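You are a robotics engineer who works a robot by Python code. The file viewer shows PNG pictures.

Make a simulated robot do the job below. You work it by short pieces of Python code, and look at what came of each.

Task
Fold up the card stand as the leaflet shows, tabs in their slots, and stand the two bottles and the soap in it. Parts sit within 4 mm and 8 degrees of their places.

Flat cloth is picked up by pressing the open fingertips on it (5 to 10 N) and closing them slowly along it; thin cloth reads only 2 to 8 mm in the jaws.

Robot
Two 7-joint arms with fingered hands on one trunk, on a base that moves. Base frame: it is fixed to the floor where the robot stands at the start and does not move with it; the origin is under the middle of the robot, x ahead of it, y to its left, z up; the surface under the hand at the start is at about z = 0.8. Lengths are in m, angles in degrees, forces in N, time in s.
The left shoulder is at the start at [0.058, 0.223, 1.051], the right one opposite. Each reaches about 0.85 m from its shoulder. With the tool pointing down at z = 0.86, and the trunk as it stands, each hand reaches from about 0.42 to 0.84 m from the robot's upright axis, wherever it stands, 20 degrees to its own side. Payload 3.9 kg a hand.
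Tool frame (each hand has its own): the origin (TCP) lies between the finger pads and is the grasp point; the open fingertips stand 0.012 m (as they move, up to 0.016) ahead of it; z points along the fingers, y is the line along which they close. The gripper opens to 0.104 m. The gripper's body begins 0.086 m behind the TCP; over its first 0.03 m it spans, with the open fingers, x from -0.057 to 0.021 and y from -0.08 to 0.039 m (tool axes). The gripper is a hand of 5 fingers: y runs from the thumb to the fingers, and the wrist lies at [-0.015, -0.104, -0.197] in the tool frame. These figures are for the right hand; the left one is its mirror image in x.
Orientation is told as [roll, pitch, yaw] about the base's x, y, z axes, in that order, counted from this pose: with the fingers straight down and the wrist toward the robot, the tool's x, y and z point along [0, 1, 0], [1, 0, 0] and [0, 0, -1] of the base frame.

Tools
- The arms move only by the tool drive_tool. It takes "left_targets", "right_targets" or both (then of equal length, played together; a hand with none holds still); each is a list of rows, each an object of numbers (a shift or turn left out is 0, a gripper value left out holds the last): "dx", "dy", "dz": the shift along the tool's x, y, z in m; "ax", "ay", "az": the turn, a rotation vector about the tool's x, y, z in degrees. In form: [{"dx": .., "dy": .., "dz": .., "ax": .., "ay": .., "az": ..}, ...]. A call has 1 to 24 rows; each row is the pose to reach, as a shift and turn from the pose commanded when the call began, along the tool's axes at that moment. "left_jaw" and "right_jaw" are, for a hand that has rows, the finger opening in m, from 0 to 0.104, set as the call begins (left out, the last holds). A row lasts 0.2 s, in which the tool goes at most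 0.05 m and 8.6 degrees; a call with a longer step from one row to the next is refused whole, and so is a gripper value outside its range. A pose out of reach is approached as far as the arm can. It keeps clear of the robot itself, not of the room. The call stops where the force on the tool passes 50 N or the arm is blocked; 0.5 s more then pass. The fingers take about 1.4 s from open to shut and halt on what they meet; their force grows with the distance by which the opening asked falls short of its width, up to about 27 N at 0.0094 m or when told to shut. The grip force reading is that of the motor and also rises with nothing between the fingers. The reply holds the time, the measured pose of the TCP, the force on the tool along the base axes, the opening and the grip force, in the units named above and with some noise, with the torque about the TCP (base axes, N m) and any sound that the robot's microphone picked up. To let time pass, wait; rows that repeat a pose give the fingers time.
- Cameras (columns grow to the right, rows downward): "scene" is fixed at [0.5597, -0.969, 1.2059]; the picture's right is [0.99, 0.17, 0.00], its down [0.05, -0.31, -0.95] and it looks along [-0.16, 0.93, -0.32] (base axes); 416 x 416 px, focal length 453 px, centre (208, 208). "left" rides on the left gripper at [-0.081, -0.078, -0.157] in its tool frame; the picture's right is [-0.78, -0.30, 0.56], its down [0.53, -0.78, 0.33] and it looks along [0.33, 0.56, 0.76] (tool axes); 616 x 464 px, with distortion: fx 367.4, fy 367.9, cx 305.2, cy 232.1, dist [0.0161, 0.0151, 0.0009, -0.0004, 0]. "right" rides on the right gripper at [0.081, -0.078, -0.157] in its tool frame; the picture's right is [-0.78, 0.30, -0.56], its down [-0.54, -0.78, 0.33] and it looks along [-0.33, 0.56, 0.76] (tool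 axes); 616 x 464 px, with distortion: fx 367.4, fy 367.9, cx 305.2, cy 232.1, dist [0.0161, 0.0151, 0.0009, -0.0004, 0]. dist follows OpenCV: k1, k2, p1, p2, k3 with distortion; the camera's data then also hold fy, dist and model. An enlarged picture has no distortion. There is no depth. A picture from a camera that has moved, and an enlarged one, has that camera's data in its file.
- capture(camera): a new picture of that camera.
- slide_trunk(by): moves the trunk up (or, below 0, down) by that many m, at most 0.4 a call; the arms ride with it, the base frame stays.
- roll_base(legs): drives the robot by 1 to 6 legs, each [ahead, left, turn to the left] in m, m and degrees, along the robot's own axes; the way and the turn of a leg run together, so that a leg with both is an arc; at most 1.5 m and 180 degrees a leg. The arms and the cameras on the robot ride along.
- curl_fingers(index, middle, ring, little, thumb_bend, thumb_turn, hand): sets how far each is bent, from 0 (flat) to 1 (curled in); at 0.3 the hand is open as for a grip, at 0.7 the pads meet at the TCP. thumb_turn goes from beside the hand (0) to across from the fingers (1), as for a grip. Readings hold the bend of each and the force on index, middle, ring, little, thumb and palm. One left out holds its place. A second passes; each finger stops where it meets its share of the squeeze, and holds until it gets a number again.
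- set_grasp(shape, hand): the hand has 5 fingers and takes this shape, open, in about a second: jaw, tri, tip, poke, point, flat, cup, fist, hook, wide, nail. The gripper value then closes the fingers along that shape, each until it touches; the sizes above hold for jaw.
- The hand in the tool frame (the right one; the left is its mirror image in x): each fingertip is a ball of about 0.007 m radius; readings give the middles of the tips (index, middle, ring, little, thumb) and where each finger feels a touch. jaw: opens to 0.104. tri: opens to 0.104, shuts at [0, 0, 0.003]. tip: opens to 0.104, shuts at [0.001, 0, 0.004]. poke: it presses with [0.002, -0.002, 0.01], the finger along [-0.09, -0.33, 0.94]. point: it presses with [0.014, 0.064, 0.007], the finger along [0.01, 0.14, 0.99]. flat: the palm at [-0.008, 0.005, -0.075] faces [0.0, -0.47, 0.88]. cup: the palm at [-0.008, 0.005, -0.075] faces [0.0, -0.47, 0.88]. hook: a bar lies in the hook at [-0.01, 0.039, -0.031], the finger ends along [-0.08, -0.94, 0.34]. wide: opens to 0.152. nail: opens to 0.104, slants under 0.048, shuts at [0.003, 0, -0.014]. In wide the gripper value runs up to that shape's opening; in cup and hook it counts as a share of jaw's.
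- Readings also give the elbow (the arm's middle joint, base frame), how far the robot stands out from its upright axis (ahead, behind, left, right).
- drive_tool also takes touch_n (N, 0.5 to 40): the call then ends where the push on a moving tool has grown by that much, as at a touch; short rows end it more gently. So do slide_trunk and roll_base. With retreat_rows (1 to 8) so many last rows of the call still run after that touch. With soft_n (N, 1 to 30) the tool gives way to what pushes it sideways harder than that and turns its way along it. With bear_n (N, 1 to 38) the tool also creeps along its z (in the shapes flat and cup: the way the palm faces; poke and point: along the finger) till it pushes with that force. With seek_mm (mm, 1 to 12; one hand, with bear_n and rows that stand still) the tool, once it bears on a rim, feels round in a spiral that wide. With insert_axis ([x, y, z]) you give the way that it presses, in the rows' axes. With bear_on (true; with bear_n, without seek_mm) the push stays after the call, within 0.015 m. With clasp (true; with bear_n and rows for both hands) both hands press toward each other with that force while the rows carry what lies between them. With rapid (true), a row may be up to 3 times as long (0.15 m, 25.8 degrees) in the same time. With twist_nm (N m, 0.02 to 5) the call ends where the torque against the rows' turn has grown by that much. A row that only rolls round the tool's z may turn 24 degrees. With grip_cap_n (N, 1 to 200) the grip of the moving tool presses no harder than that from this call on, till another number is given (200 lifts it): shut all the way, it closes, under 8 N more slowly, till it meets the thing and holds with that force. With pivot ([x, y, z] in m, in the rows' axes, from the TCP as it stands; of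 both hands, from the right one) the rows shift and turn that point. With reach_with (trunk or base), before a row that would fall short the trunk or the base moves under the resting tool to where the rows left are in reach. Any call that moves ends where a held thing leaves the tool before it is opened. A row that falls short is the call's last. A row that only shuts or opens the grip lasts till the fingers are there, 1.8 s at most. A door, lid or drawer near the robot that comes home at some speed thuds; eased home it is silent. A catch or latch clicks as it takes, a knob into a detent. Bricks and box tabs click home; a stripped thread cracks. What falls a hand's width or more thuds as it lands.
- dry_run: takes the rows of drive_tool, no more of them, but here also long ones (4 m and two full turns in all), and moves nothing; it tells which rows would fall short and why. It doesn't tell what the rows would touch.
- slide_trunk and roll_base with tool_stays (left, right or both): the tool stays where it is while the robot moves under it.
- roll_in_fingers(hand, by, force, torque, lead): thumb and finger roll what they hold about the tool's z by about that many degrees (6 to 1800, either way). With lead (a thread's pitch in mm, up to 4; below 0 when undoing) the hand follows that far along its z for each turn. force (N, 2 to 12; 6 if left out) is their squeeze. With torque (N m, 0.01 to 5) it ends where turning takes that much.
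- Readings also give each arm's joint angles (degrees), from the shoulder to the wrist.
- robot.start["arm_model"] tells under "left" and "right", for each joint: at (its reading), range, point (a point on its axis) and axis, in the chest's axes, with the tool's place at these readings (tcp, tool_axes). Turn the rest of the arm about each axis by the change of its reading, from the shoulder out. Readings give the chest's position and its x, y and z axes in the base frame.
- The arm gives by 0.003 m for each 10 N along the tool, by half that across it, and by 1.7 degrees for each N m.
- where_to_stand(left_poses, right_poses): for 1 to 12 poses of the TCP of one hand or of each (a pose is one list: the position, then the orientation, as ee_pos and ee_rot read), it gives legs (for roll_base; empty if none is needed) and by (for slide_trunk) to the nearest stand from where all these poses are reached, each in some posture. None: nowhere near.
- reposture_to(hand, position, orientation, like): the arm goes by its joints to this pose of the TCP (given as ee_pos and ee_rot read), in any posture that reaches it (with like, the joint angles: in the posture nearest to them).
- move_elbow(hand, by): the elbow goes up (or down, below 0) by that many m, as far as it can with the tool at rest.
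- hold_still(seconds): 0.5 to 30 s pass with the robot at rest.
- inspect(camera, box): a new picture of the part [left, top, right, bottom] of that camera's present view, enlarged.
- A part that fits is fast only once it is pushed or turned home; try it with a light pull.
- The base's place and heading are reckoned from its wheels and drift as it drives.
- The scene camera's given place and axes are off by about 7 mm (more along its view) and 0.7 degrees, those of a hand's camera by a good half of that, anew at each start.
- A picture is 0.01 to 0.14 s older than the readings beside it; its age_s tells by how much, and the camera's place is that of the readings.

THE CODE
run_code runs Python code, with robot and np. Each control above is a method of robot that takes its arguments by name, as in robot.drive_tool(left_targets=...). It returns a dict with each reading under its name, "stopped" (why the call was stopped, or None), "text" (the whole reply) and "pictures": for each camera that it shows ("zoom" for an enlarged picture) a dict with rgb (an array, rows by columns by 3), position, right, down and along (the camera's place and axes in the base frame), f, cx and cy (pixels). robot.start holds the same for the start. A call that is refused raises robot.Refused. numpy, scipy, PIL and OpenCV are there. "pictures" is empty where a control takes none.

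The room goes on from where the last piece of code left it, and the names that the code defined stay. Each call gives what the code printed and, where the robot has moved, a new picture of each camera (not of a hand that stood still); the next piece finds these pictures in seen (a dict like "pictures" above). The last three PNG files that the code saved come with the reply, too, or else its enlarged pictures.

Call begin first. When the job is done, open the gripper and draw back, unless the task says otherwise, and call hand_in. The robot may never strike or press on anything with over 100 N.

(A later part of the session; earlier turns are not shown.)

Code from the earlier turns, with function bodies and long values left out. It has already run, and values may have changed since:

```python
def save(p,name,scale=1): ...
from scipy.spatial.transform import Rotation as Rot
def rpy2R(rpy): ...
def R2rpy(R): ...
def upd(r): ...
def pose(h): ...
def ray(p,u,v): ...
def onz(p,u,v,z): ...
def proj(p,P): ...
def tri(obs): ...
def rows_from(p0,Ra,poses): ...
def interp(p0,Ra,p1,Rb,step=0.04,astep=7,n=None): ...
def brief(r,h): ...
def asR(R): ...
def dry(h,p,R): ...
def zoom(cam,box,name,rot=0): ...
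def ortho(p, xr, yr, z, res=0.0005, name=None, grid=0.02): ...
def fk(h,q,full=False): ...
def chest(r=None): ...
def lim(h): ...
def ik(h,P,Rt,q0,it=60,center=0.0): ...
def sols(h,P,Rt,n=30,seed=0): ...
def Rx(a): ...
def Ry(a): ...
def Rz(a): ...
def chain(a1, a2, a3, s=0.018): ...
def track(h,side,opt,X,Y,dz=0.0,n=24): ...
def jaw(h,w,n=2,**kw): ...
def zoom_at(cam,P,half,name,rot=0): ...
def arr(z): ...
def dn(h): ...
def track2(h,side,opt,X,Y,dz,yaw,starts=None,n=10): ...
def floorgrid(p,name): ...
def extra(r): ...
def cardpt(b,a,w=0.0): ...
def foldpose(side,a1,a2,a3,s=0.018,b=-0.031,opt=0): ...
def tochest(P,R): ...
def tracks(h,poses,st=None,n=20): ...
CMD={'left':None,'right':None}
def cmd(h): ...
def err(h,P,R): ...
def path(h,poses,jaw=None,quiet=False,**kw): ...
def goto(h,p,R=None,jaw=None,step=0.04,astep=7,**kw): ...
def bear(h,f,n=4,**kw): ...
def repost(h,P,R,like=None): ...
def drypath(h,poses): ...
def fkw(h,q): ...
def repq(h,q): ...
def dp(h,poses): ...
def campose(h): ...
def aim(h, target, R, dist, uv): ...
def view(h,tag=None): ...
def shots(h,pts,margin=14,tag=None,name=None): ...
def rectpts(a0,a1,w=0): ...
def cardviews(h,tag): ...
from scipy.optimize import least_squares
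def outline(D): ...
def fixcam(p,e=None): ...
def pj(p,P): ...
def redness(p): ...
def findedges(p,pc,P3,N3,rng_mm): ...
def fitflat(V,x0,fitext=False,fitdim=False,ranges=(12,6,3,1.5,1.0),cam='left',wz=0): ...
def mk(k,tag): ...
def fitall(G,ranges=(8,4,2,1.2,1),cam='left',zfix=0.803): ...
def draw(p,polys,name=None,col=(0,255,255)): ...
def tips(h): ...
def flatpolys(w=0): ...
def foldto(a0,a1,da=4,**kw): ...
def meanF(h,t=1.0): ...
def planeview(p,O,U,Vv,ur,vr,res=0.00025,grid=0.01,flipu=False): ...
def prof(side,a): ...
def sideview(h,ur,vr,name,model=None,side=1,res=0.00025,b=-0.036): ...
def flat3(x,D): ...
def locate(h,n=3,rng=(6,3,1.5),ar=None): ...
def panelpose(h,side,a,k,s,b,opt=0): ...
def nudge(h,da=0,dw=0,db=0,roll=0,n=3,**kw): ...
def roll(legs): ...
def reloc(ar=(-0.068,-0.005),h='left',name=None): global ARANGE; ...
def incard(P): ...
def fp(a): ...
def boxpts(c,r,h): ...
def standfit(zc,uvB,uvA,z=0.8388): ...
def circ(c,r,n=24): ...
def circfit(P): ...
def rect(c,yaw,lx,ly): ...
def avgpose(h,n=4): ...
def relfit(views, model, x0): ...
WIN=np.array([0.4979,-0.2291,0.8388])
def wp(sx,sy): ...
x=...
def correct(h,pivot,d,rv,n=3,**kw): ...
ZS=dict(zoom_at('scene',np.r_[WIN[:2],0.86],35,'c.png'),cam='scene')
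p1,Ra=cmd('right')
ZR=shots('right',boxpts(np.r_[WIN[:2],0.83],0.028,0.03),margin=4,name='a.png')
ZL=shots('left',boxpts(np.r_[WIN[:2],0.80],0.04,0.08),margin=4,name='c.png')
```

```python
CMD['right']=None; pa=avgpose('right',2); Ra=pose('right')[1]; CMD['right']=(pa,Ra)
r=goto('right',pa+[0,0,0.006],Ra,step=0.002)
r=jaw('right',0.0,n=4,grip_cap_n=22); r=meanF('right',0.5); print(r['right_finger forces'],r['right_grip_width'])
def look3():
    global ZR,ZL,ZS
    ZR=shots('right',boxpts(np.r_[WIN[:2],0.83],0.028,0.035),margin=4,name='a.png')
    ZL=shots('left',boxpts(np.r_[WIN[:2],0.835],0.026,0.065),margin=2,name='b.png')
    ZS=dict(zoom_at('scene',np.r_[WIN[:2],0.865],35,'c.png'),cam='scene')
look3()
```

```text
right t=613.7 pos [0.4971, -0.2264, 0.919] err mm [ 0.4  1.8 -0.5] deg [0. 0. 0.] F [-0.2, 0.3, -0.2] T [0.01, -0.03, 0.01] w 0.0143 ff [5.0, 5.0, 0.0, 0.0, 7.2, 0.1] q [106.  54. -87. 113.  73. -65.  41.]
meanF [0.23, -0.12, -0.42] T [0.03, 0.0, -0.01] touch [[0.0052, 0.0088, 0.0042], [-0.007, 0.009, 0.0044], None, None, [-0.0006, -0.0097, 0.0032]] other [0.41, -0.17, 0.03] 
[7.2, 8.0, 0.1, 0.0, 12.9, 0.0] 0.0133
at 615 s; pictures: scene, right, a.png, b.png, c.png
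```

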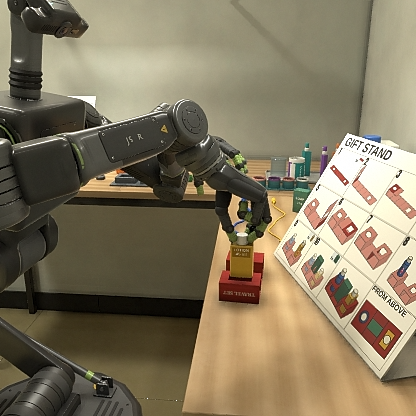

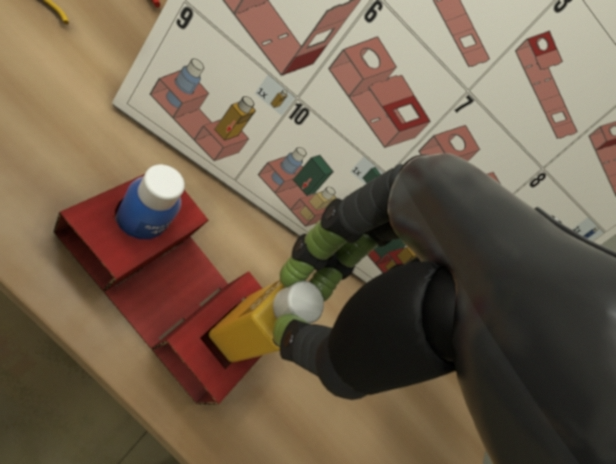

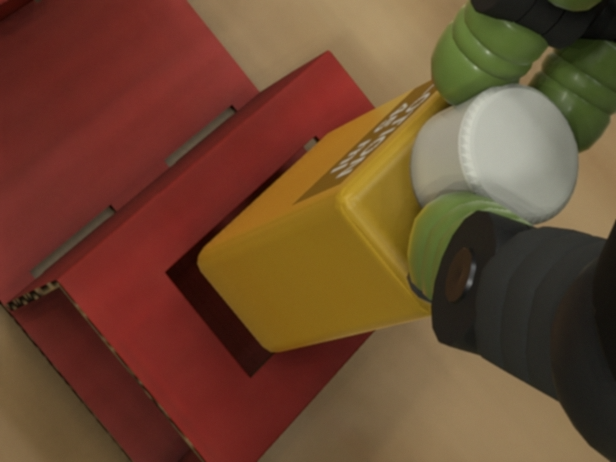

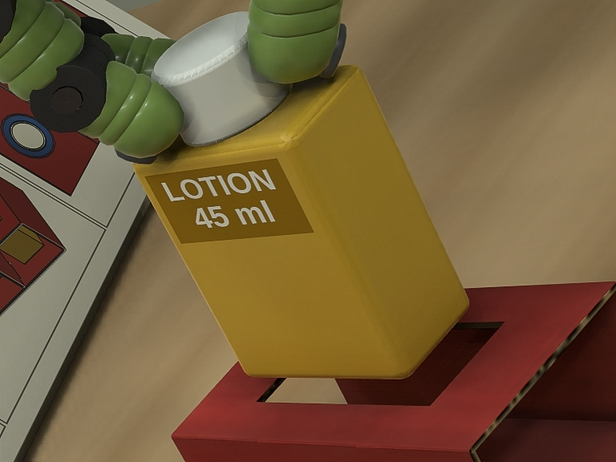

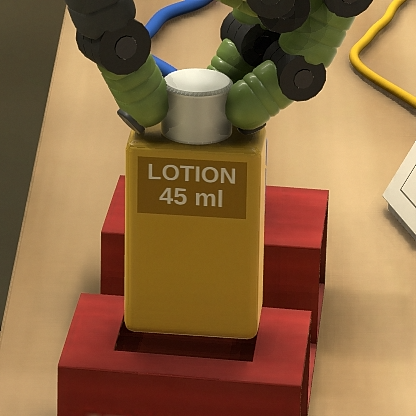

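```python
MOD=np.array([0.0193,0.0113,0.061])
x=relfit([(ZL,[(wp(1,1),(255,402)),(wp(-1,1),(430,406)),(wp(-1,-1),(505,322))],[((1,1,0),(246,377)),((-1,1,0),(407,380)),((-1,-1,0),(472,303)),((-1,1,1),(290,143)),((-1,-1,1),(358,64)),((1,1,1),(133,162))]),
          (ZR,[(wp(-1,1),(164,271)),(wp(-1,-1),(249,379))],[((-1,1,0),(194,260)),((-1,-1,0),(271,355)),((-1,1,1),(343,196))]),
          (ZS,[(wp(-1,-1),(113,351)),(wp(1,-1),(253,361))],[((-1,-1,0),(123,332)),((1,-1,0),(257,341)),((-1,-1,1),(126,146)),((1,-1,1),(264,153))])],
          MOD,np.r_[WIN+[0,0,0.003],0,0,0])
print((x[:3]-WIN)*1000,x[3:])
# bottle pose in the commanded tool frame
p0,Ra=cmd('right'); Rb=Rot.from_rotvec(np.radians(x[3:])).as_matrix()
BT=(Ra.T@(x[:3]-p0),Ra.T@Rb)
def tcp_for(corner,Pc,rx,ry):
    Rb=Rz(0.45)@Rx(rx)@Ry(ry); c=np.array(Pc)-Rb@(np.array(corner)*MOD); R=Rb@BT[1].T; return c-R@BT[0],R
C=(-1,-1,0)
c0=wp(-1,-1)+[0.0035,0.0035,0.004]
r=goto('right',*tcp_for(C,c0,8,-5),step=0.004,astep=2); upd(robot.hold_still(seconds=0.5))
look3()
```

```text
view resid px [[0.1, -1.3], [-0.5, -0.2], [0.4, 1.5]]
view resid px [[0.6, -1.9], [-0.6, 1.9]]
view resid px [[-0.8, 0.2], [0.8, -0.2]]
rms mm 0.6845312382653198
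[ 2.447  -0.6057  5.3031] [-0.5651 -1.0398 -0.3206]
right t=616.5 pos [0.4907, -0.2377, 0.9201] err mm [-0.4 -0.6 -0.3] deg [ 0.   0.3 -0.2] F [0.0, -0.3, -0.2] T [0.0, 0.0, -0.01] w 0.0129 ff [6.0, 7.7, 0.0, 0.0, 13.4, 0.0] q [102.  61. -85. 117.  72. -55.  41.]
at 617 s; pictures: scene, right, a.png, b.png, c.png
```

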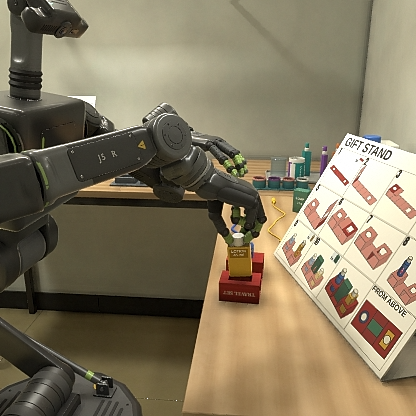

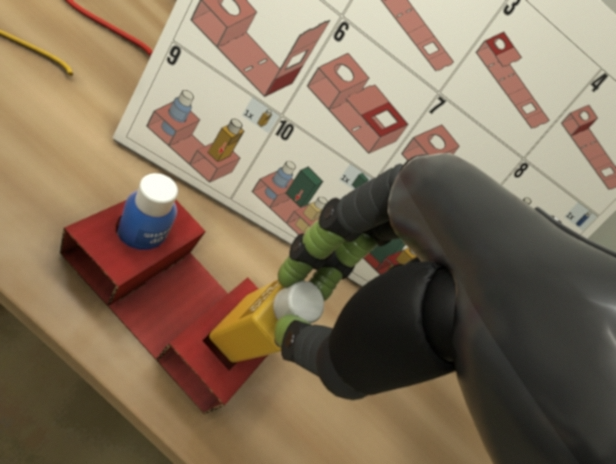

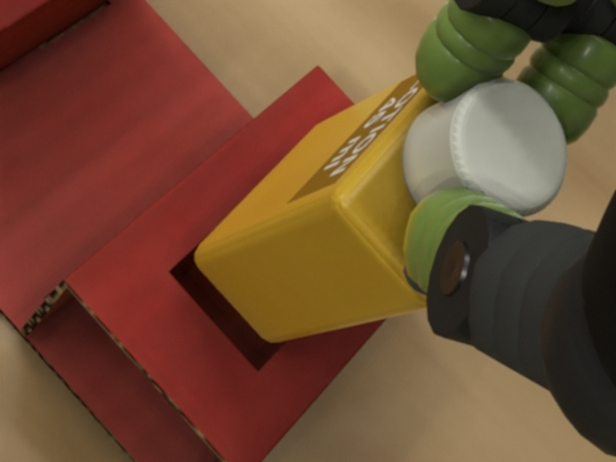

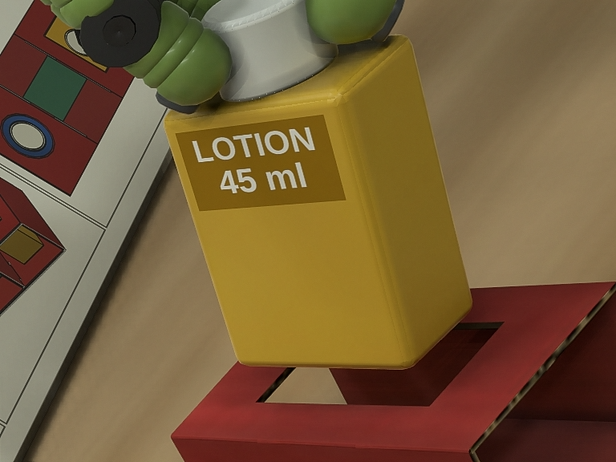

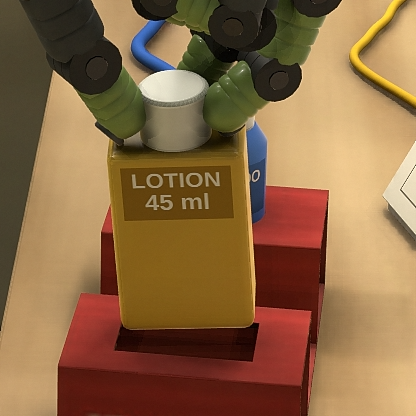

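```python
r=goto('right',*tcp_for(C,wp(-1,-1)+[0.003,0.003,-0.002],8,-5),step=0.0012,touch_n=2.5)
if not r['stopped']:
    r=goto('right',*tcp_for(C,wp(-1,-1)+[0.0003,0.0003,-0.0022],8,-5),step=0.001,touch_n=2.5)
if not r['stopped']:
    r=goto('right',*tcp_for(C,wp(-1,-1)+[0.0008,0.001,-0.010],7,-4.5),step=0.001,touch_n=2.5)
meanF('right',0.5); look3()
```

```text
right t=618.8 pos [0.4899, -0.239, 0.9137] err mm [-0.7 -1.4 -0.7] deg [-0.   0.4 -0.2] F [-1.3, 0.2, -1.0] T [0.03, -0.01, 0.02] w 0.0132 ff [6.3, 7.2, 0.1, 0.0, 13.4, 0.0] q [101.  61. -85. 117.  72. -54.  41.]
right t=619.7 pos [0.4891, -0.2401, 0.9134] err mm [ 1.2  0.2 -0.8] deg [ 0.   0.3 -0.2] F [0.2, -0.9, 0.0] T [0.01, 0.0, 0.01] w 0.0132 ff [6.4, 7.3, 0.0, 0.0, 13.1, 0.0] q [101.  62. -85. 117.  72. -54.  41.]
right t=621.9 pos [0.4896, -0.2377, 0.9065] err mm [0.5 0.6 0.2] deg [ 0.1 -0.1 -0.2] F [-0.4, 0.6, -0.5] T [0.01, -0.02, -0.03] w 0.0134 ff [8.7, 8.1, 0.0, 0.0, 13.4, 0.1] q [101.  61. -85. 117.  70. -55.  42.]
meanF [-0.19, -0.5, -0.61] T [-0.03, 0.0, -0.03] touch [[0.005, 0.0088, 0.0037], [-0.0067, 0.0099, 0.0035], None, None, [-0.0011, -0.0101, 0.0028]] other [0.04, 0.04, -0.26]
at 622 s; pictures: scene, right, a.png, b.png, c.png
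```

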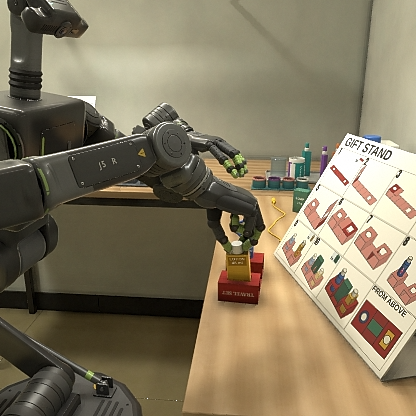

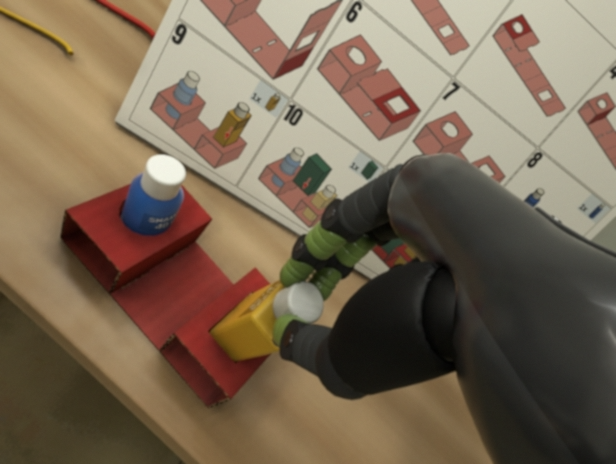

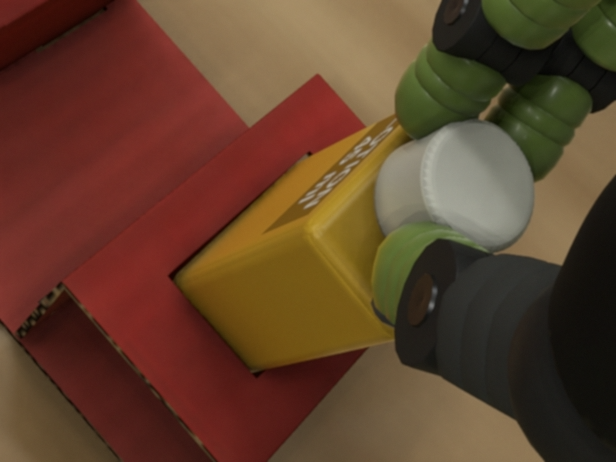

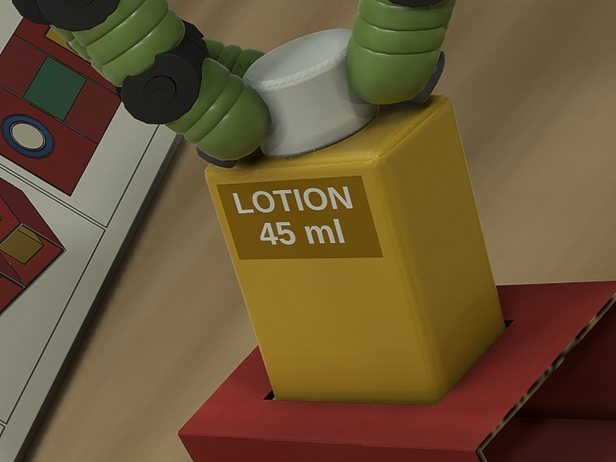

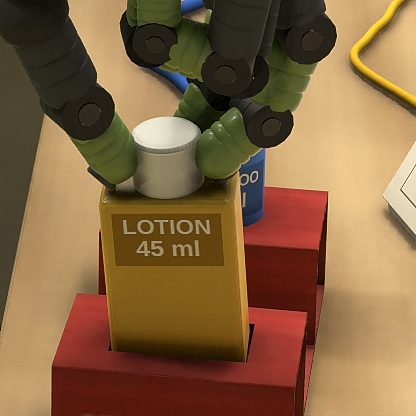

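```python
Wc=WIN+[-0.001,-0.0002,0]
r=goto('right',*tcp_for((0,0,0),Wc+[0,0,-0.009],0,0),step=0.002,astep=1.5,touch_n=3)
if not r['stopped']:
    r=goto('right',*tcp_for((0,0,0),Wc+[0,0,-0.031],0,0),step=0.003,touch_n=2.5)
if not r['stopped']:
    r=goto('right',*tcp_for((0,0,0),Wc+[0,0,-0.040],0,0),step=0.001,touch_n=1.8)
meanF('right',0.5)
ZL=shots('left',boxpts(np.r_[WIN[:2],0.80],0.04,0.08),margin=4,name='b.png')
ZS=dict(zoom_at('scene',np.r_[WIN[:2],0.85],35,'c.png'),cam='scene')
```

```text
right t=624.1 pos [0.4943, -0.2281, 0.904] err mm [-0.3  0.4 -1.3] deg [ 0.2  0.4 -0. ] F [-0.3, 0.3, -0.4] T [-0.01, -0.01, -0.02] w 0.0134 ff [8.6, 8.3, 0.0, 0.0, 13.3, 0.1] q [104.  54. -86. 112.  73. -64.  40.]
right t=626.4 pos [0.4933, -0.2283, 0.883] err mm [-1.3  0.2 -0.3] deg [ 0.2  0.4 -0. ] F [-0.4, -0.9, 0.3] T [0.0, 0.01, -0.01] w 0.0133 ff [8.1, 9.0, 0.0, 0.0, 13.6, 0.1] q [102.  54. -89. 113.  70. -61.  41.]
  >> stopped in row 8 (right hand): the force on the tool changed by as much as was asked; the commanded pose now lies on the row's line, as far along as the tool got
right t=628.6 pos [0.4935, -0.2276, 0.8772] err mm [-1.1  0.9  2.9] deg [0.2 0.4 0.1] F [-0.3, 0.8, 1.8] T [-0.01, 0.01, -0.02] w 0.0133 ff [8.4, 8.9, 0.1, 0.1, 13.9, 0.0] q [102.  54. -89. 113.  70. -61.  41.]
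meanF [-0.04, 0.5, 1.16] T [0.01, -0.02, -0.02] touch [[0.0046, 0.0082, 0.004], [-0.0071, 0.0103, 0.004], None, None, [-0.0008, -0.0097, 0.0035]] other [-0.13, -0.05, 0.44]
at 629 s; pictures: scene, right, b.png, c.png
```

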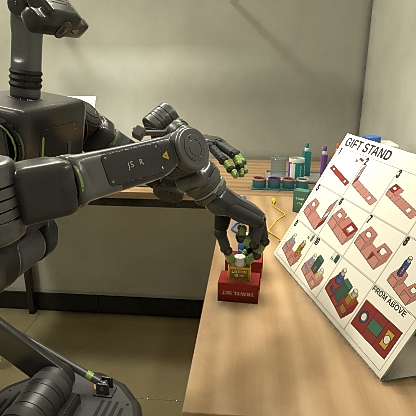

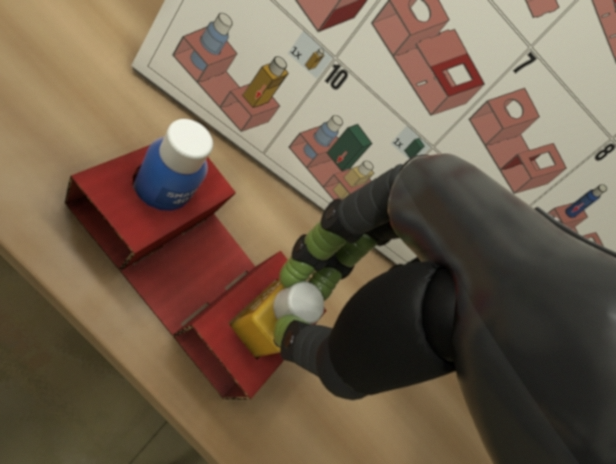

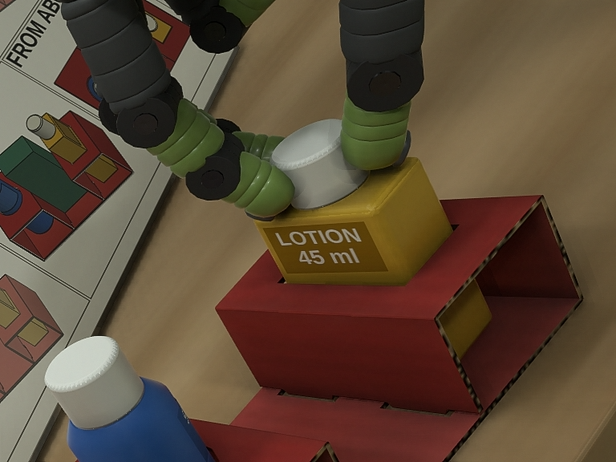

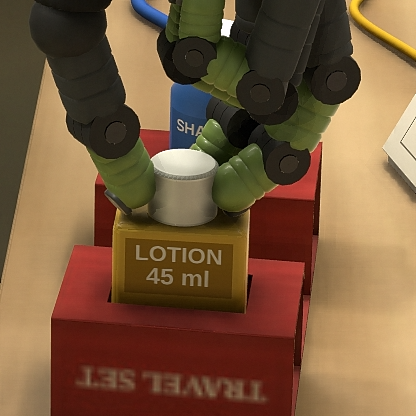

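```python
p0,Ra=pose('right'); CMD['right']=None
r=goto('right',p0+[0,0,0.0008],Ra)
r=jaw('right',0.036,n=3); print(extra(r))
r=goto('right',p0+[0,0,0.03],Ra,step=0.006)
r=goto('right',p0+[-0.01,-0.04,0.12],Ra)
r=goto('right',[0.44,-0.40,1.0],[0,-10,40])
r=goto('left',[0.46,0.12,1.02],[0,-10,-35])
r=goto('left',[0.54,0.36,1.0],[0,-5,-25]); upd(robot.hold_still(seconds=0.5))
SO=np.array([0.625,0.28,0.8])
Z1=shots('left',boxpts(SO,0.045,0.07),name='a.png')
```

```text
right t=629.7 pos [0.494, -0.2293, 0.8775] err mm [ 0.5 -1.6 -0.5] deg [0.1 0.1 0. ] F [-0.3, -1.2, 0.2] T [0.01, 0.02, -0.04] w 0.0133 ff [8.2, 8.9, 0.1, 0.1, 13.7, 0.0] q [102.  54. -89. 113.  70. -61.  41.]

right t=633.2 pos [0.496, -0.2298, 0.9076] err mm [ 2.5 -2.1  0.4] deg [0.1 0.2 0. ] F [-0.2, 0.3, -0.5] T [-0.01, -0.01, 0.02] w 0.0357 ff [0.0, 0.0, 0.1, 0.1, 0.0, 0.0] q [104.  54. -87. 112.  74. -64.  40.]
right t=634.2 pos [0.4837, -0.2688, 0.9968] err mm [ 0.2 -1.1 -0.4] deg [0.1 0.2 0. ] F [1.1, -0.4, -0.1] T [0.0, 0.01, 0.01] w 0.0357 ff [0.0, 0.0, 0.1, 0.0, 0.0, 0.0] q [112.  58. -81. 109.  86. -73.  31.]
right t=635.6 pos [0.4405, -0.3995, 1.0008] err mm [0.5 0.5 0.8] deg [ 0.3 -0.4 -0. ] F [0.6, 1.0, -0.2] T [-0.04, 0.0, -0.03] w 0.0357 ff [0.0, 0.0, 0.0, 0.0, 0.1, 0.0] q [104.  83. -73. 108. 108. -64. -14.]
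left t=636.9 pos [0.4606, 0.1223, 1.0198] err mm [ 0.6  2.3 -0.2] deg [-0.1 -0.   0.3] F [-0.2, -0.4, 0.1] T [0.02, 0.03, 0.02] w 0.1017 ff [0.0, 0.1, 0.0, 0.0, 0.1, 0.0] q [ 72.  41. -23. 116.  70. -98.  17.]
left t=639.3 pos [0.5381, 0.3618, 1.0005] err mm [-1.9  1.8  0.5] deg [0.  0.1 0.1] F [-0.9, 0.6, 0.4] T [-0.03, 0.0, 0.01] w 0.1017 ff [0.0, 0.1, 0.0, 0.0, 0.1, 0.0] q [ 74.  53. -17.  80.  72. -95. -16.]
at 640 s; pictures: scene, right, left, a.png
```

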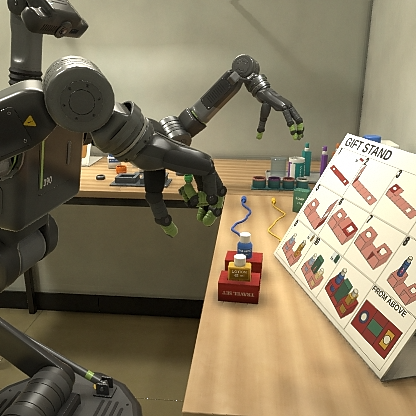

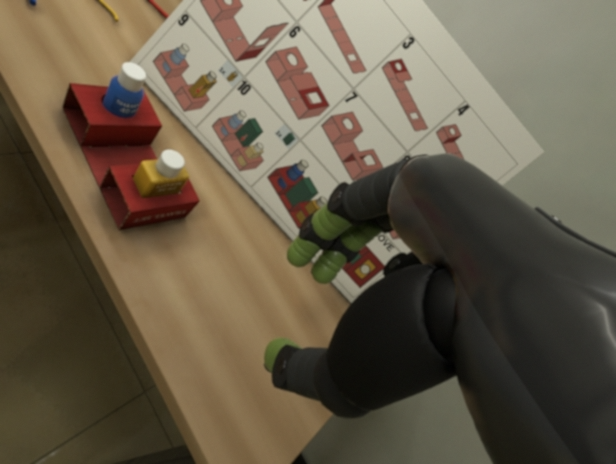

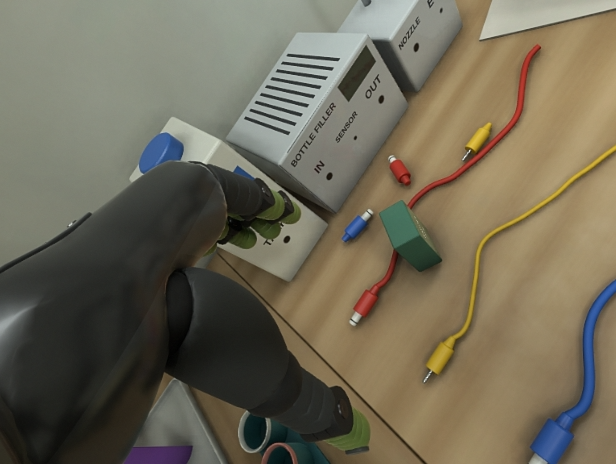

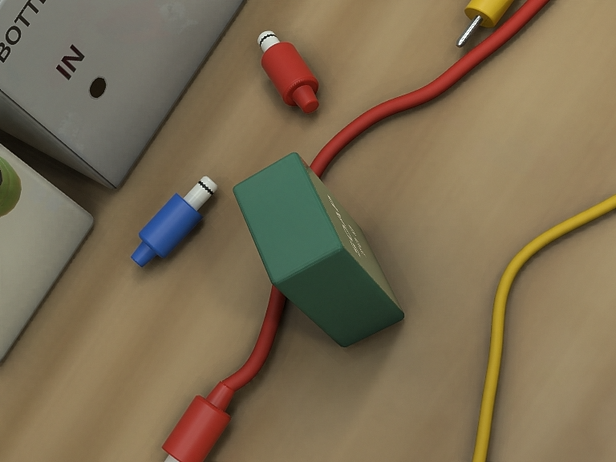

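```python
r=goto('left',[0.56,0.25,0.97],[0,-5,5]); upd(robot.hold_still(seconds=0.5))
Z2=shots('left',boxpts(SO,0.045,0.07),name='a.png')
```

```text
left t=641.3 pos [0.5583, 0.2512, 0.9699] err mm [-1.7  1.2 -0.1] deg [-0.1 -0.1  0.3] F [0.2, -0.9, 0.6] T [0.0, -0.03, -0.02] w 0.1017 ff [0.0, 0.0, 0.1, 0.0, 0.0, 0.0] q [ 72.  43. -28.  99.  44. -99.  30.]
at 642 s; pictures: scene, left, a.png
```

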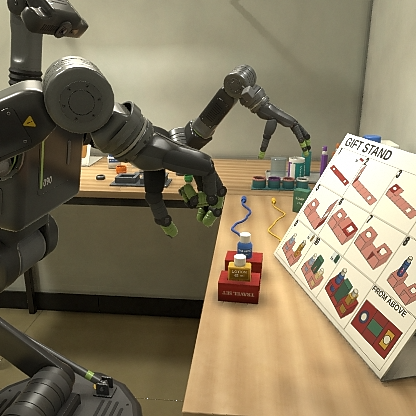

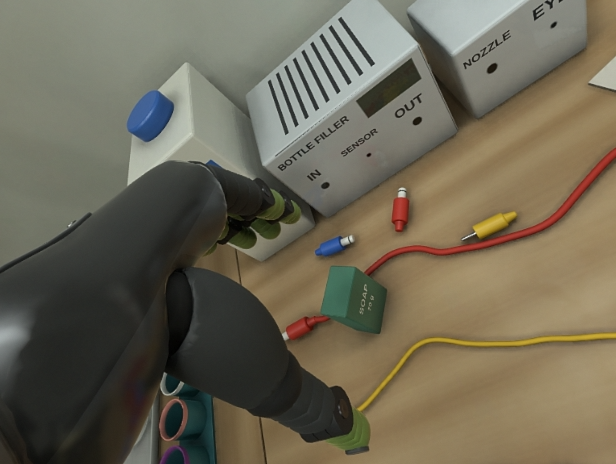

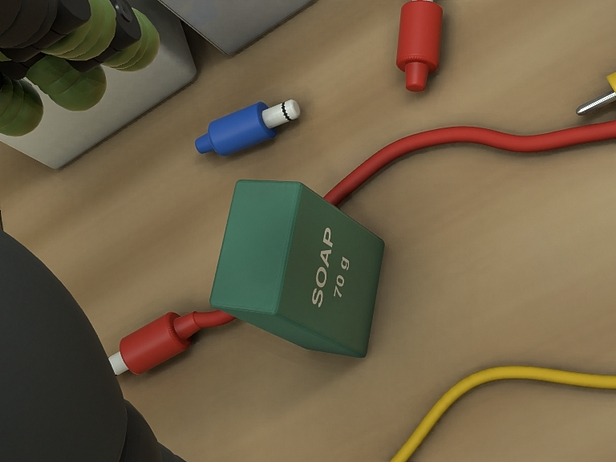

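```python
z1,z2=fixcam(Z1),fixcam(Z2)
T1=[(232,188),(297,151),(345,248),(275,287)]; T2=[(236,180),(302,181),(279,316),(209,306)]
TP=[]
for a,b in zip(T1,T2):
    X,res=tri([(z1,*a),(z2,*b)]); TP.append(X); print(X,res)
print('bottom',tri([(z1,405,318),(z2,365,358)]))
zt=np.mean([p[2] for p in TP])
for zz,TT in ((z1,T1),(z2,T2)):
    c=np.array([onz(zz,*uv,zt) for uv in TT]); d=c[0]+c[1]-c[2]-c[3]
    print(c.mean(0),[round(float(np.linalg.norm(c[i]-c[i-1]))*1000,1) for i in range(4)],np.degrees(np.arctan2(d[1],d[0])))
print('bottom corners',onz(z1,345,348,0.801),onz(z1,405,318,0.801),onz(z2,365,358,0.801),onz(z2,385,243,0.801))
ZC=shots('right',[cardpt(b,a,w) for b in (-0.04,0.04) for a in (-0.08,0.08) for w in (0,0.07)],name='c.png')
```

```text
[0.6428 0.2843 0.8639] [0.0004378623978902142, 0.0004378623978903261]
[0.6313 0.2617 0.8631] [0.00019665017884468655, 0.0001966501788447232]
[0.5929 0.2816 0.8629] [0.0008861666195930477, 0.0008861666195931725]
[0.6047 0.3045 0.8634] [0.0003187085970161106, 0.0003187085970159933]
bottom (array([0.5934, 0.2824, 0.7999]), [0.0006922501323869526, 0.0006922501323868461])
[0.6185 0.2831 0.8633] [43.6, 25.6, 42.7, 25.5] -27.89056857456016
[0.6174 0.2828 0.8633] [43.1, 25.6, 43.7, 26.5] -27.091375453729174
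bottom corners [0.6048 0.3039 0.801 ] [0.5936 0.2827 0.801 ] [0.5923 0.2817 0.801 ] [0.629  0.2615 0.801 ]
at 642 s; pictures: c.png
```

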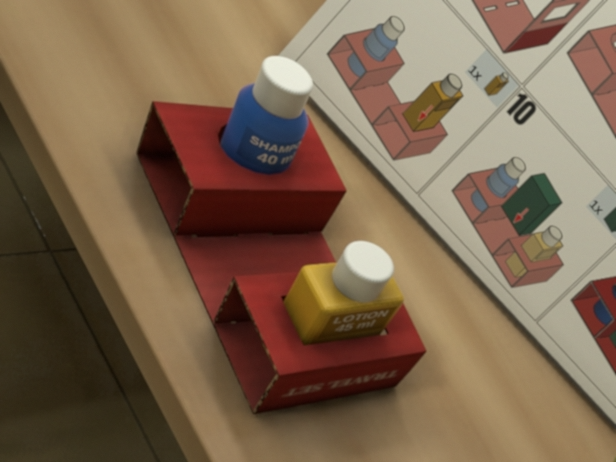

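```python
SOAP=np.array([0.618,0.283,0.863]); syaw=-27.5
r=upd(robot.set_grasp(shape='tri',hand='left')); r=jaw('left',0.048,grip_cap_n=200); print(r['left_fingertips'])
Rg=rpy2R([0,0,62.5]); Pg=np.r_[SOAP[:2],0.858]
dp('left',[(Pg+[0,0,0.09],Rg),(Pg,Rg),(Pg+[0,0,0.11],Rg),(np.array([0.52,0.10,0.98]),rpy2R([0,0,30])),(np.array([0.496,-0.181,0.97]),rpy2R([0,0,0])),(np.array([0.496,-0.181,0.86]),rpy2R([0,0,0]))])
r=goto('left',Pg+[0,0,0.09],Rg)
r=goto('left',Pg+[0,0,0.03],Rg,step=0.012); upd(robot.hold_still(seconds=0.5))
z=shots('left',boxpts(np.r_[SOAP[:2],0.8],0.035,0.09)); draw(z,[rect(SOAP,syaw,0.0433,0.0257),rect(np.r_[SOAP[:2],0.801],syaw,0.0433,0.0257)],'a.png');
```

```text
[[-0.0089, 0.03, 0.004], [0.0088, 0.0309, 0.0038], [0.0254, -0.0071, -0.0553], [0.0361, -0.0072, -0.0623], [0.0, -0.0317, 0.0029]]
every row is in reach
left fingertips at the last pose, as now bent (base frame): [[0.528, -0.189, 0.856], [0.528, -0.171, 0.856], [0.489, -0.155, 0.916], [0.488, -0.144, 0.922], [0.465, -0.18, 0.857]]
left t=647.1 pos [0.6167, 0.2852, 0.9477] err mm [-1.3  2.2 -0.3] deg [0.  0.2 0.6] F [-0.6, 0.1, -0.9] T [0.03, 0.01, 0.03] w 0.048 ff [0.0, 0.0, 0.1, 0.0, 0.0, 0.0] q [  84.   26.  -38.   68.   14. -115.   67.]
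left t=648.5 pos [0.6159, 0.2838, 0.8872] err mm [-2.1  0.8 -0.8] deg [ 0.1 -0.   0.3] F [-0.4, -0.7, 0.2] T [0.02, 0.01, -0.01] w 0.048 ff [0.0, 0.0, 0.1, 0.1, 0.2, 0.0] q [  77.   27.  -39.   71.   14. -111.   71.]
at 649 s; pictures: scene, left, a.png
```

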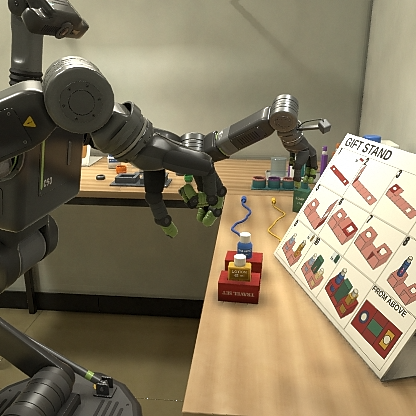

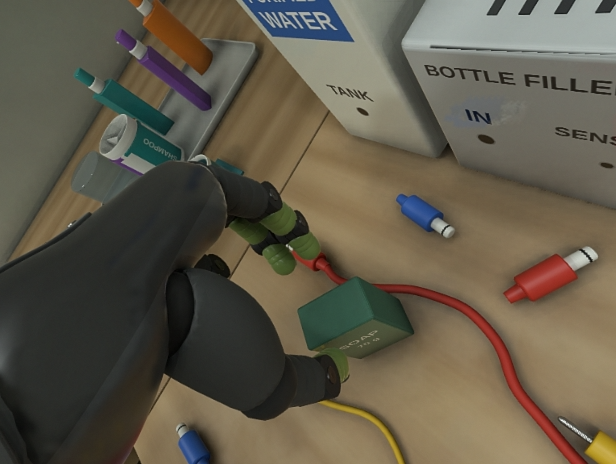

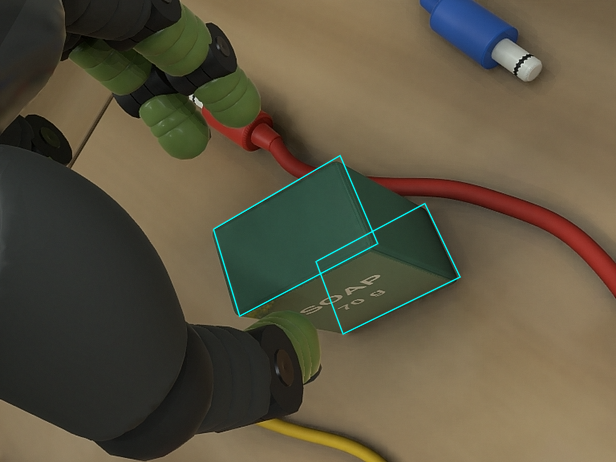

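```python
Pg=Pg+[0.0015,-0.0008,0]
r=goto('left',Pg,Rg,step=0.006,touch_n=3)
r=jaw('left',0.031,n=2); r=jaw('left',0.0,n=4,grip_cap_n=18); r=meanF('left',0.5); print(r['left_grip_width'],r['left_finger forces'])
pg=avgpose('left',2); print(pg)
r=goto('left',Pg+[0,0,0.015],Rg,step=0.004)
r=goto('left',Pg+[0,0,0.07],Rg,step=0.012); meanF('left',1)
```

```text
left t=650.6 pos [0.6171, 0.2841, 0.8585] err mm [-2.4  1.9  0.5] deg [0.1 0.  0.3] F [0.0, 0.0, 0.0] T [0.03, 0.0, 0.01] w 0.048 ff [0.0, 0.1, 0.0, 0.1, 0.1, 0.1] q [  74.   27.  -39.   71.   13. -108.   72.]
meanF [0.18, 0.23, 0.05] T [0.04, 0.0, -0.03] touch [[-0.0091, 0.0121, 0.0034], [0.0086, 0.0124, 0.0043], None, None, [-0.0006, -0.0143, 0.0033]] other [-0.11, 0.15, -0.01] 
0.0189 [8.2, 9.4, 0.1, 0.0, 17.6, 0.1]
[0.6172 0.2843 0.8587]
left t=656.6 pos [0.6185, 0.2827, 0.8722] err mm [-1.   0.5 -0.8] deg [-0.   0.   0.3] F [0.2, 0.6, -1.2] T [0.02, 0.01, -0.01] w 0.0189 ff [8.2, 9.4, 0.0, 0.0, 17.4, 0.0] q [  76.   27.  -38.   70.   13. -109.   71.]
left t=658.2 pos [0.6181, 0.2828, 0.9285] err mm [-1.4  0.6  0.5] deg [0.  0.1 0.3] F [-0.5, -0.9, -0.8] T [-0.04, -0.01, 0.02] w 0.0189 ff [8.2, 9.4, 0.0, 0.0, 17.5, 0.0] q [  82.   26.  -39.   69.   14. -114.   68.]
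meanF [0.02, 0.15, -0.59] T [0.01, -0.02, 0.02] touch [[-0.0092, 0.0118, 0.0036], [0.0073, 0.0115, 0.0042], None, None, [0.0004, -0.0136, 0.0028]] other [0.18, -0.2, 0.21]
at 659 s; pictures: scene, left
```

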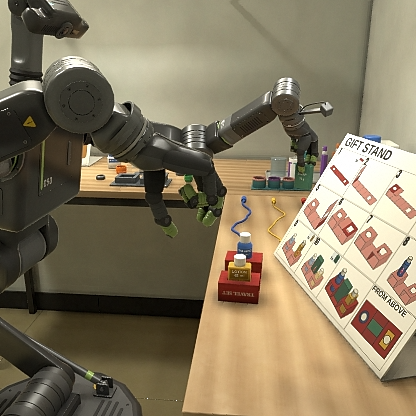

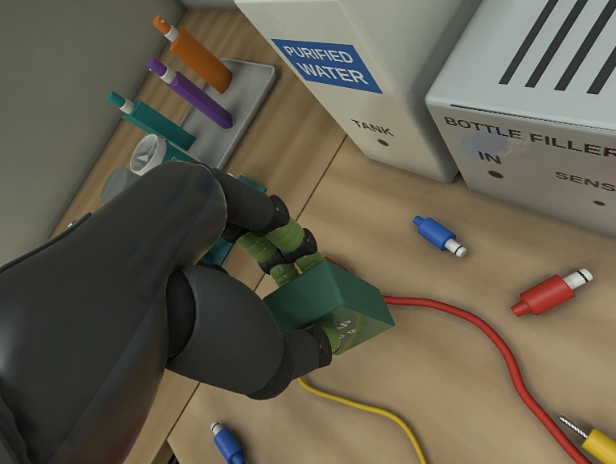

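```python
for Pq,Rq in [([0.37,-0.29,0.87],[0,-50,0]),([0.39,-0.33,0.88],[0,-45,15]),([0.40,-0.36,0.9],[0,-35,25])]:
    dp('right',[(np.array(Pq),rpy2R(Rq))])
r=goto('left',[0.60,0.27,0.98],[0,0,55],step=0.02,astep=5)
r=goto('left',[0.50,0.08,0.98],[0,0,15],step=0.025,astep=5)
```

```text
right hand would fall short: row 1 (row 1: joint 4 at its end (1 is at the shoulder); short by 0.084 m and 25.0 degrees; the last pose is in reach with the trunk moved by 0.05 m; with reach_with the robot looks for a place from which the rows are in reach)
right fingertips at the last pose, as now bent (base frame): [[0.39, -0.282, 0.887], [0.39, -0.3, 0.887], [0.325, -0.316, 0.9], [0.319, -0.328, 0.904], [0.357, -0.292, 0.848]]
right hand would fall short: row 1 (row 1: joint 4 at its end (1 is at the shoulder); short by 0.01 m and 3.0 degrees; the last pose is in reach with the trunk moved by 0.05 m; with reach_with the robot looks for a place from which the rows are in reach)
right fingertips at the last pose, as now bent (base frame): [[0.409, -0.317, 0.895], [0.413, -0.334, 0.895], [0.355, -0.367, 0.914], [0.353, -0.38, 0.918], [0.376, -0.336, 0.86]]
every row is in reach
right fingertips at the last pose, as now bent (base frame): [[0.418, -0.343, 0.911], [0.426, -0.36, 0.911], [0.378, -0.399, 0.941], [0.379, -0.412, 0.946], [0.384, -0.37, 0.883]]
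left t=660.2 pos [0.5976, 0.2713, 0.9806] err mm [-2.4  1.3  0.6] deg [ 0.1 -0.3  0.4] F [-0.8, -0.6, 0.0] T [0.0, 0.02, -0.02] w 0.0188 ff [8.1, 9.3, 0.0, 0.0, 17.4, 0.1] q [  90.   32.  -48.   76.   29. -115.   69.]
left t=662.7 pos [0.4997, 0.0797, 0.9804] err mm [-0.3 -0.3  0.4] deg [-0.2 -0.1  0.3] F [0.4, 1.2, -1.0] T [0.02, -0.02, 0.04] w 0.0188 ff [8.1, 9.2, 0.1, 0.0, 17.3, 0.0] q [ 102.   36.  -70.  108.   60. -105.   78.]
at 663 s; pictures: scene, left
```

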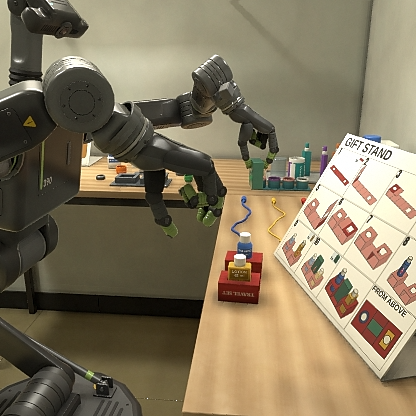

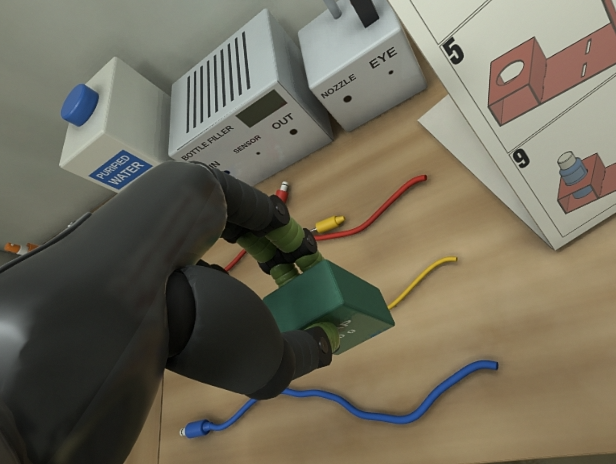

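```python
r=goto('right',[0.40,-0.36,0.90],[0,-35,22])
GAP=np.array([0.4962,-0.1818])
Rp=rpy2R([0,0,0.2])
r=goto('left',[GAP[0],GAP[1],0.975],Rp,step=0.025,astep=5); upd(robot.hold_still(seconds=0.5))
ZL0=shots('left',[cardpt(b,a,w) for b in (-0.04,0.04) for a in (-0.08,0.08) for w in (0,0.04)],name='a.png')
ZR0=shots('right',[cardpt(b,a,w) for b in (-0.04,0.04) for a in (-0.08,0.08) for w in (0,0.08)],name='b.png')
```

```text
right t=664.5 pos [0.4009, -0.3614, 0.901] err mm [ 0.9 -1.4  1. ] deg [-0.  -0.1  0.2] F [0.6, -0.4, 0.7] T [0.03, 0.0, 0.01] w 0.0357 ff [0.0, 0.0, 0.0, 0.0, 0.0, 0.0] q [ 108.  103. -111.  138.   32.  -18.   51.]
left t=667.2 pos [0.4958, -0.1817, 0.9747] err mm [-0.4  0.1 -0.3] deg [ 0.2 -0.1  0.2] F [0.4, 0.2, -0.8] T [-0.01, 0.03, 0.03] w 0.0188 ff [8.1, 9.1, 0.1, 0.0, 17.0, 0.0] q [112.  -2. -83.  81.  64. -94.  80.]
at 668 s; pictures: scene, right, left, a.png, b.png
```

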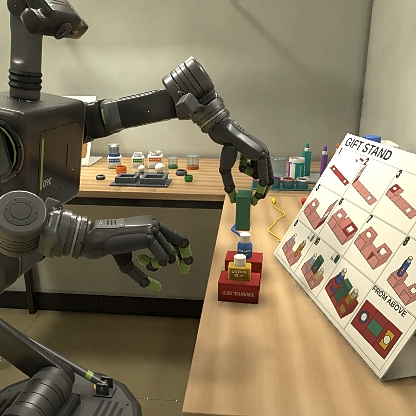

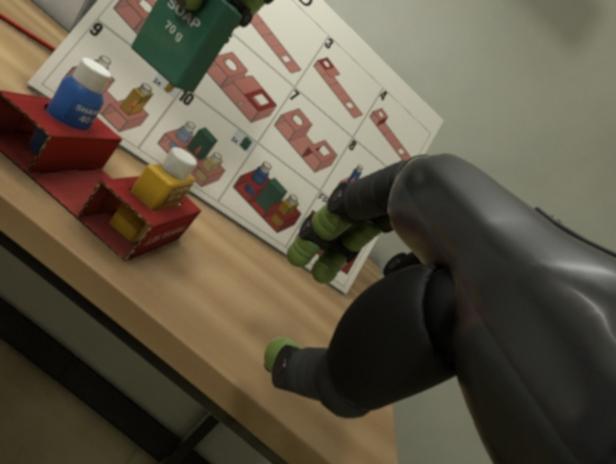

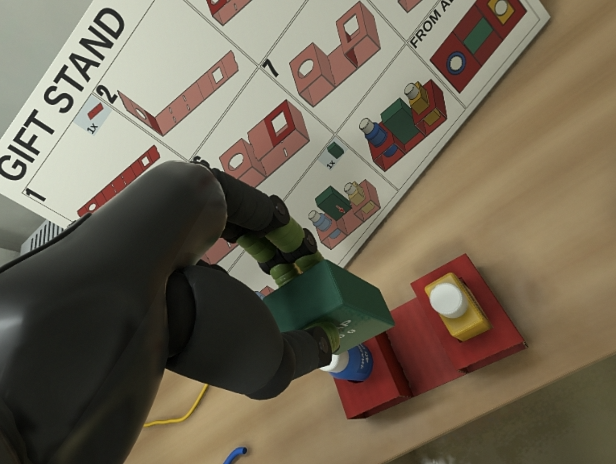

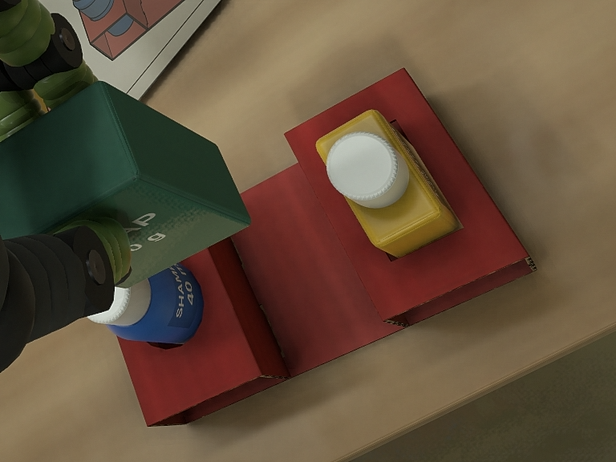

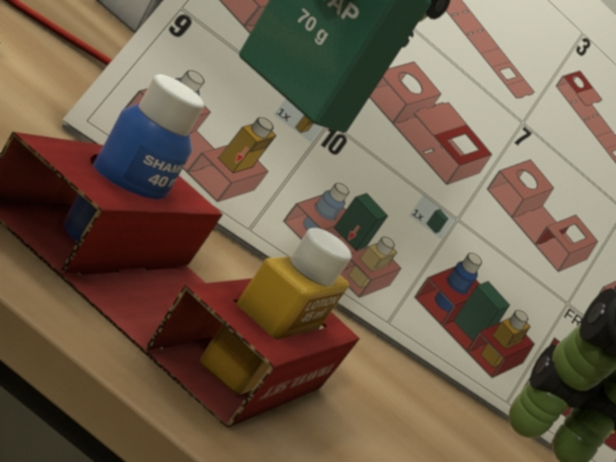

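```python
print(pose('left'), pose('right'))
print(CMD)
```

```text
(array([ 0.4959, -0.1819,  0.9744]), array([[-0.007 ,  1.    ,  0.0017],
       [ 1.    ,  0.007 ,  0.0018],
       [ 0.0017,  0.0017, -1.    ]])) (array([ 0.401 , -0.3621,  0.9001]), array([[-0.3776,  0.757 ,  0.5333],
       [ 0.926 ,  0.3105,  0.215 ],
       [-0.0029,  0.575 , -0.8181]]))
{'left': (array([ 0.4962, -0.1818,  0.975 ]), array([[-0.0035,  1.    , -0.    ],
       [ 1.    ,  0.0035,  0.    ],
       [-0.    ,  0.    , -1.    ]])), 'right': (array([ 0.4 , -0.36,  0.9 ]), array([[-0.3746,  0.7595,  0.5318],
       [ 0.9272,  0.3069,  0.2149],
       [-0.    ,  0.5736, -0.8192]]))}
at 668 s; pictures: none, as the robot has not moved
```

```python
save(ZL0,'a.png'); save(ZR0,'b.png')
L=fixcam(ZL0); Rr=fixcam(ZR0)
for n,uv in dict(Bfar_in=(284,133),Bfar_out=(403,68),Bnear_out=(529,257),Bnear_in=(382,319),Anear_out=(147,426),Anear_in=(260,376)).items():
    print(n,np.round(onz(L,*uv,0.8388),4))
for n,uv in dict(Anear_in=(101,209),Afar_in=(222,213),Bnear_in=(187,285),Bnear_out=(271,366),Bfar_out=(358,338)).items():
    print('R',n,np.round(onz(Rr,*uv,0.8388),4))
for n,uv in dict(baseA=(64,273),baseB=(148,348)).items():
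    print('R',n,np.round(onz(Rr,*uv,0.8028),4))
print(tri([(L,251,222),(Rr,311,122)]))
```

```text
Bfar_in [ 0.5314 -0.205   0.8388]
Bfar_out [ 0.5317 -0.2531  0.8388]
Bnear_out [ 0.4602 -0.2544  0.8388]
Bnear_in [ 0.4604 -0.2058  0.8388]
Anear_out [ 0.4586 -0.1119  0.8388]
Anear_in [ 0.4591 -0.1595  0.8388]
R Anear_in [ 0.4584 -0.1595  0.8388]
R Afar_in [ 0.531  -0.1581  0.8388]
R Bnear_in [ 0.4596 -0.2062  0.8388]
R Bnear_out [ 0.4571 -0.2549  0.8388]
R Bfar_out [ 0.529  -0.2542  0.8388]
R baseA [ 0.4598 -0.1574  0.8028]
R baseB [ 0.4606 -0.2055  0.8028]
(array([ 0.4835, -0.201 ,  0.9181]), [0.0007712267583576804, 0.0007712267583577098])
at 668 s; pictures: a.png, b.png
```

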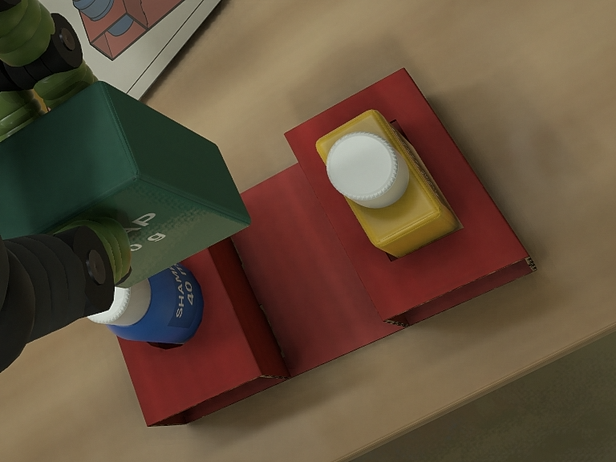

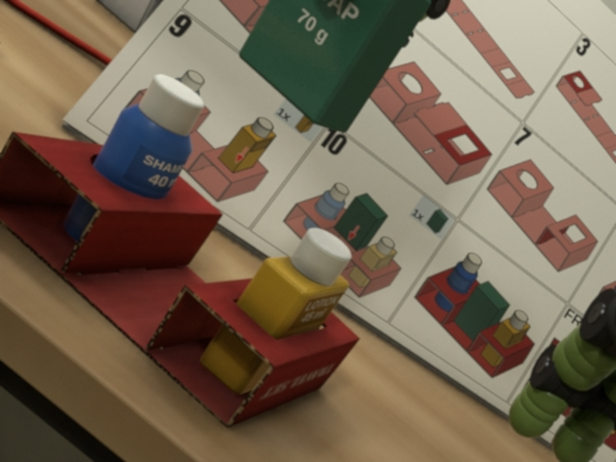

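```python
for z in (0.9165,0.9173,0.918):
    print(z,'L near',np.round(onz(L,251,222,z),4),'far',np.round(onz(L,217,146,z),4),'R +y',np.round(onz(Rr,240,56,z),4),'-y',np.round(onz(Rr,311,122,z),4))
for z in (0.9785,0.9793,0.980):
    print(z,'top near',np.round(onz(L,137,178,z),4),'far',np.round(onz(L,101,81,z),4))
print(L['position'],Rr['position'])
```

```text
0.9165 L near [ 0.4843 -0.2012  0.9165] far [ 0.508  -0.2013  0.9165] R +y [ 0.4932 -0.1531  0.9165] -y [ 0.4899 -0.1964  0.9165]
0.9173 L near [ 0.4841 -0.2014  0.9173] far [ 0.5076 -0.2015  0.9173] R +y [ 0.49   -0.1554  0.9173] -y [ 0.4867 -0.1982  0.9173]
0.918 L near [ 0.4839 -0.2016  0.918 ] far [ 0.5073 -0.2017  0.918 ] R +y [ 0.4873 -0.1575  0.918 ] -y [ 0.484  -0.1998  0.918 ]
0.9785 top near [ 0.485  -0.2     0.9785] far [ 0.51   -0.2002  0.9785]
0.9793 top near [ 0.4847 -0.2003  0.9793] far [ 0.5095 -0.2005  0.9793]
0.98 top near [ 0.4844 -0.2006  0.98  ] far [ 0.5091 -0.2008  0.98  ]
[ 0.4214 -0.2615  1.1286] [ 0.2339 -0.3454  0.9815]
at 668 s; pictures: none, as the robot has not moved
```

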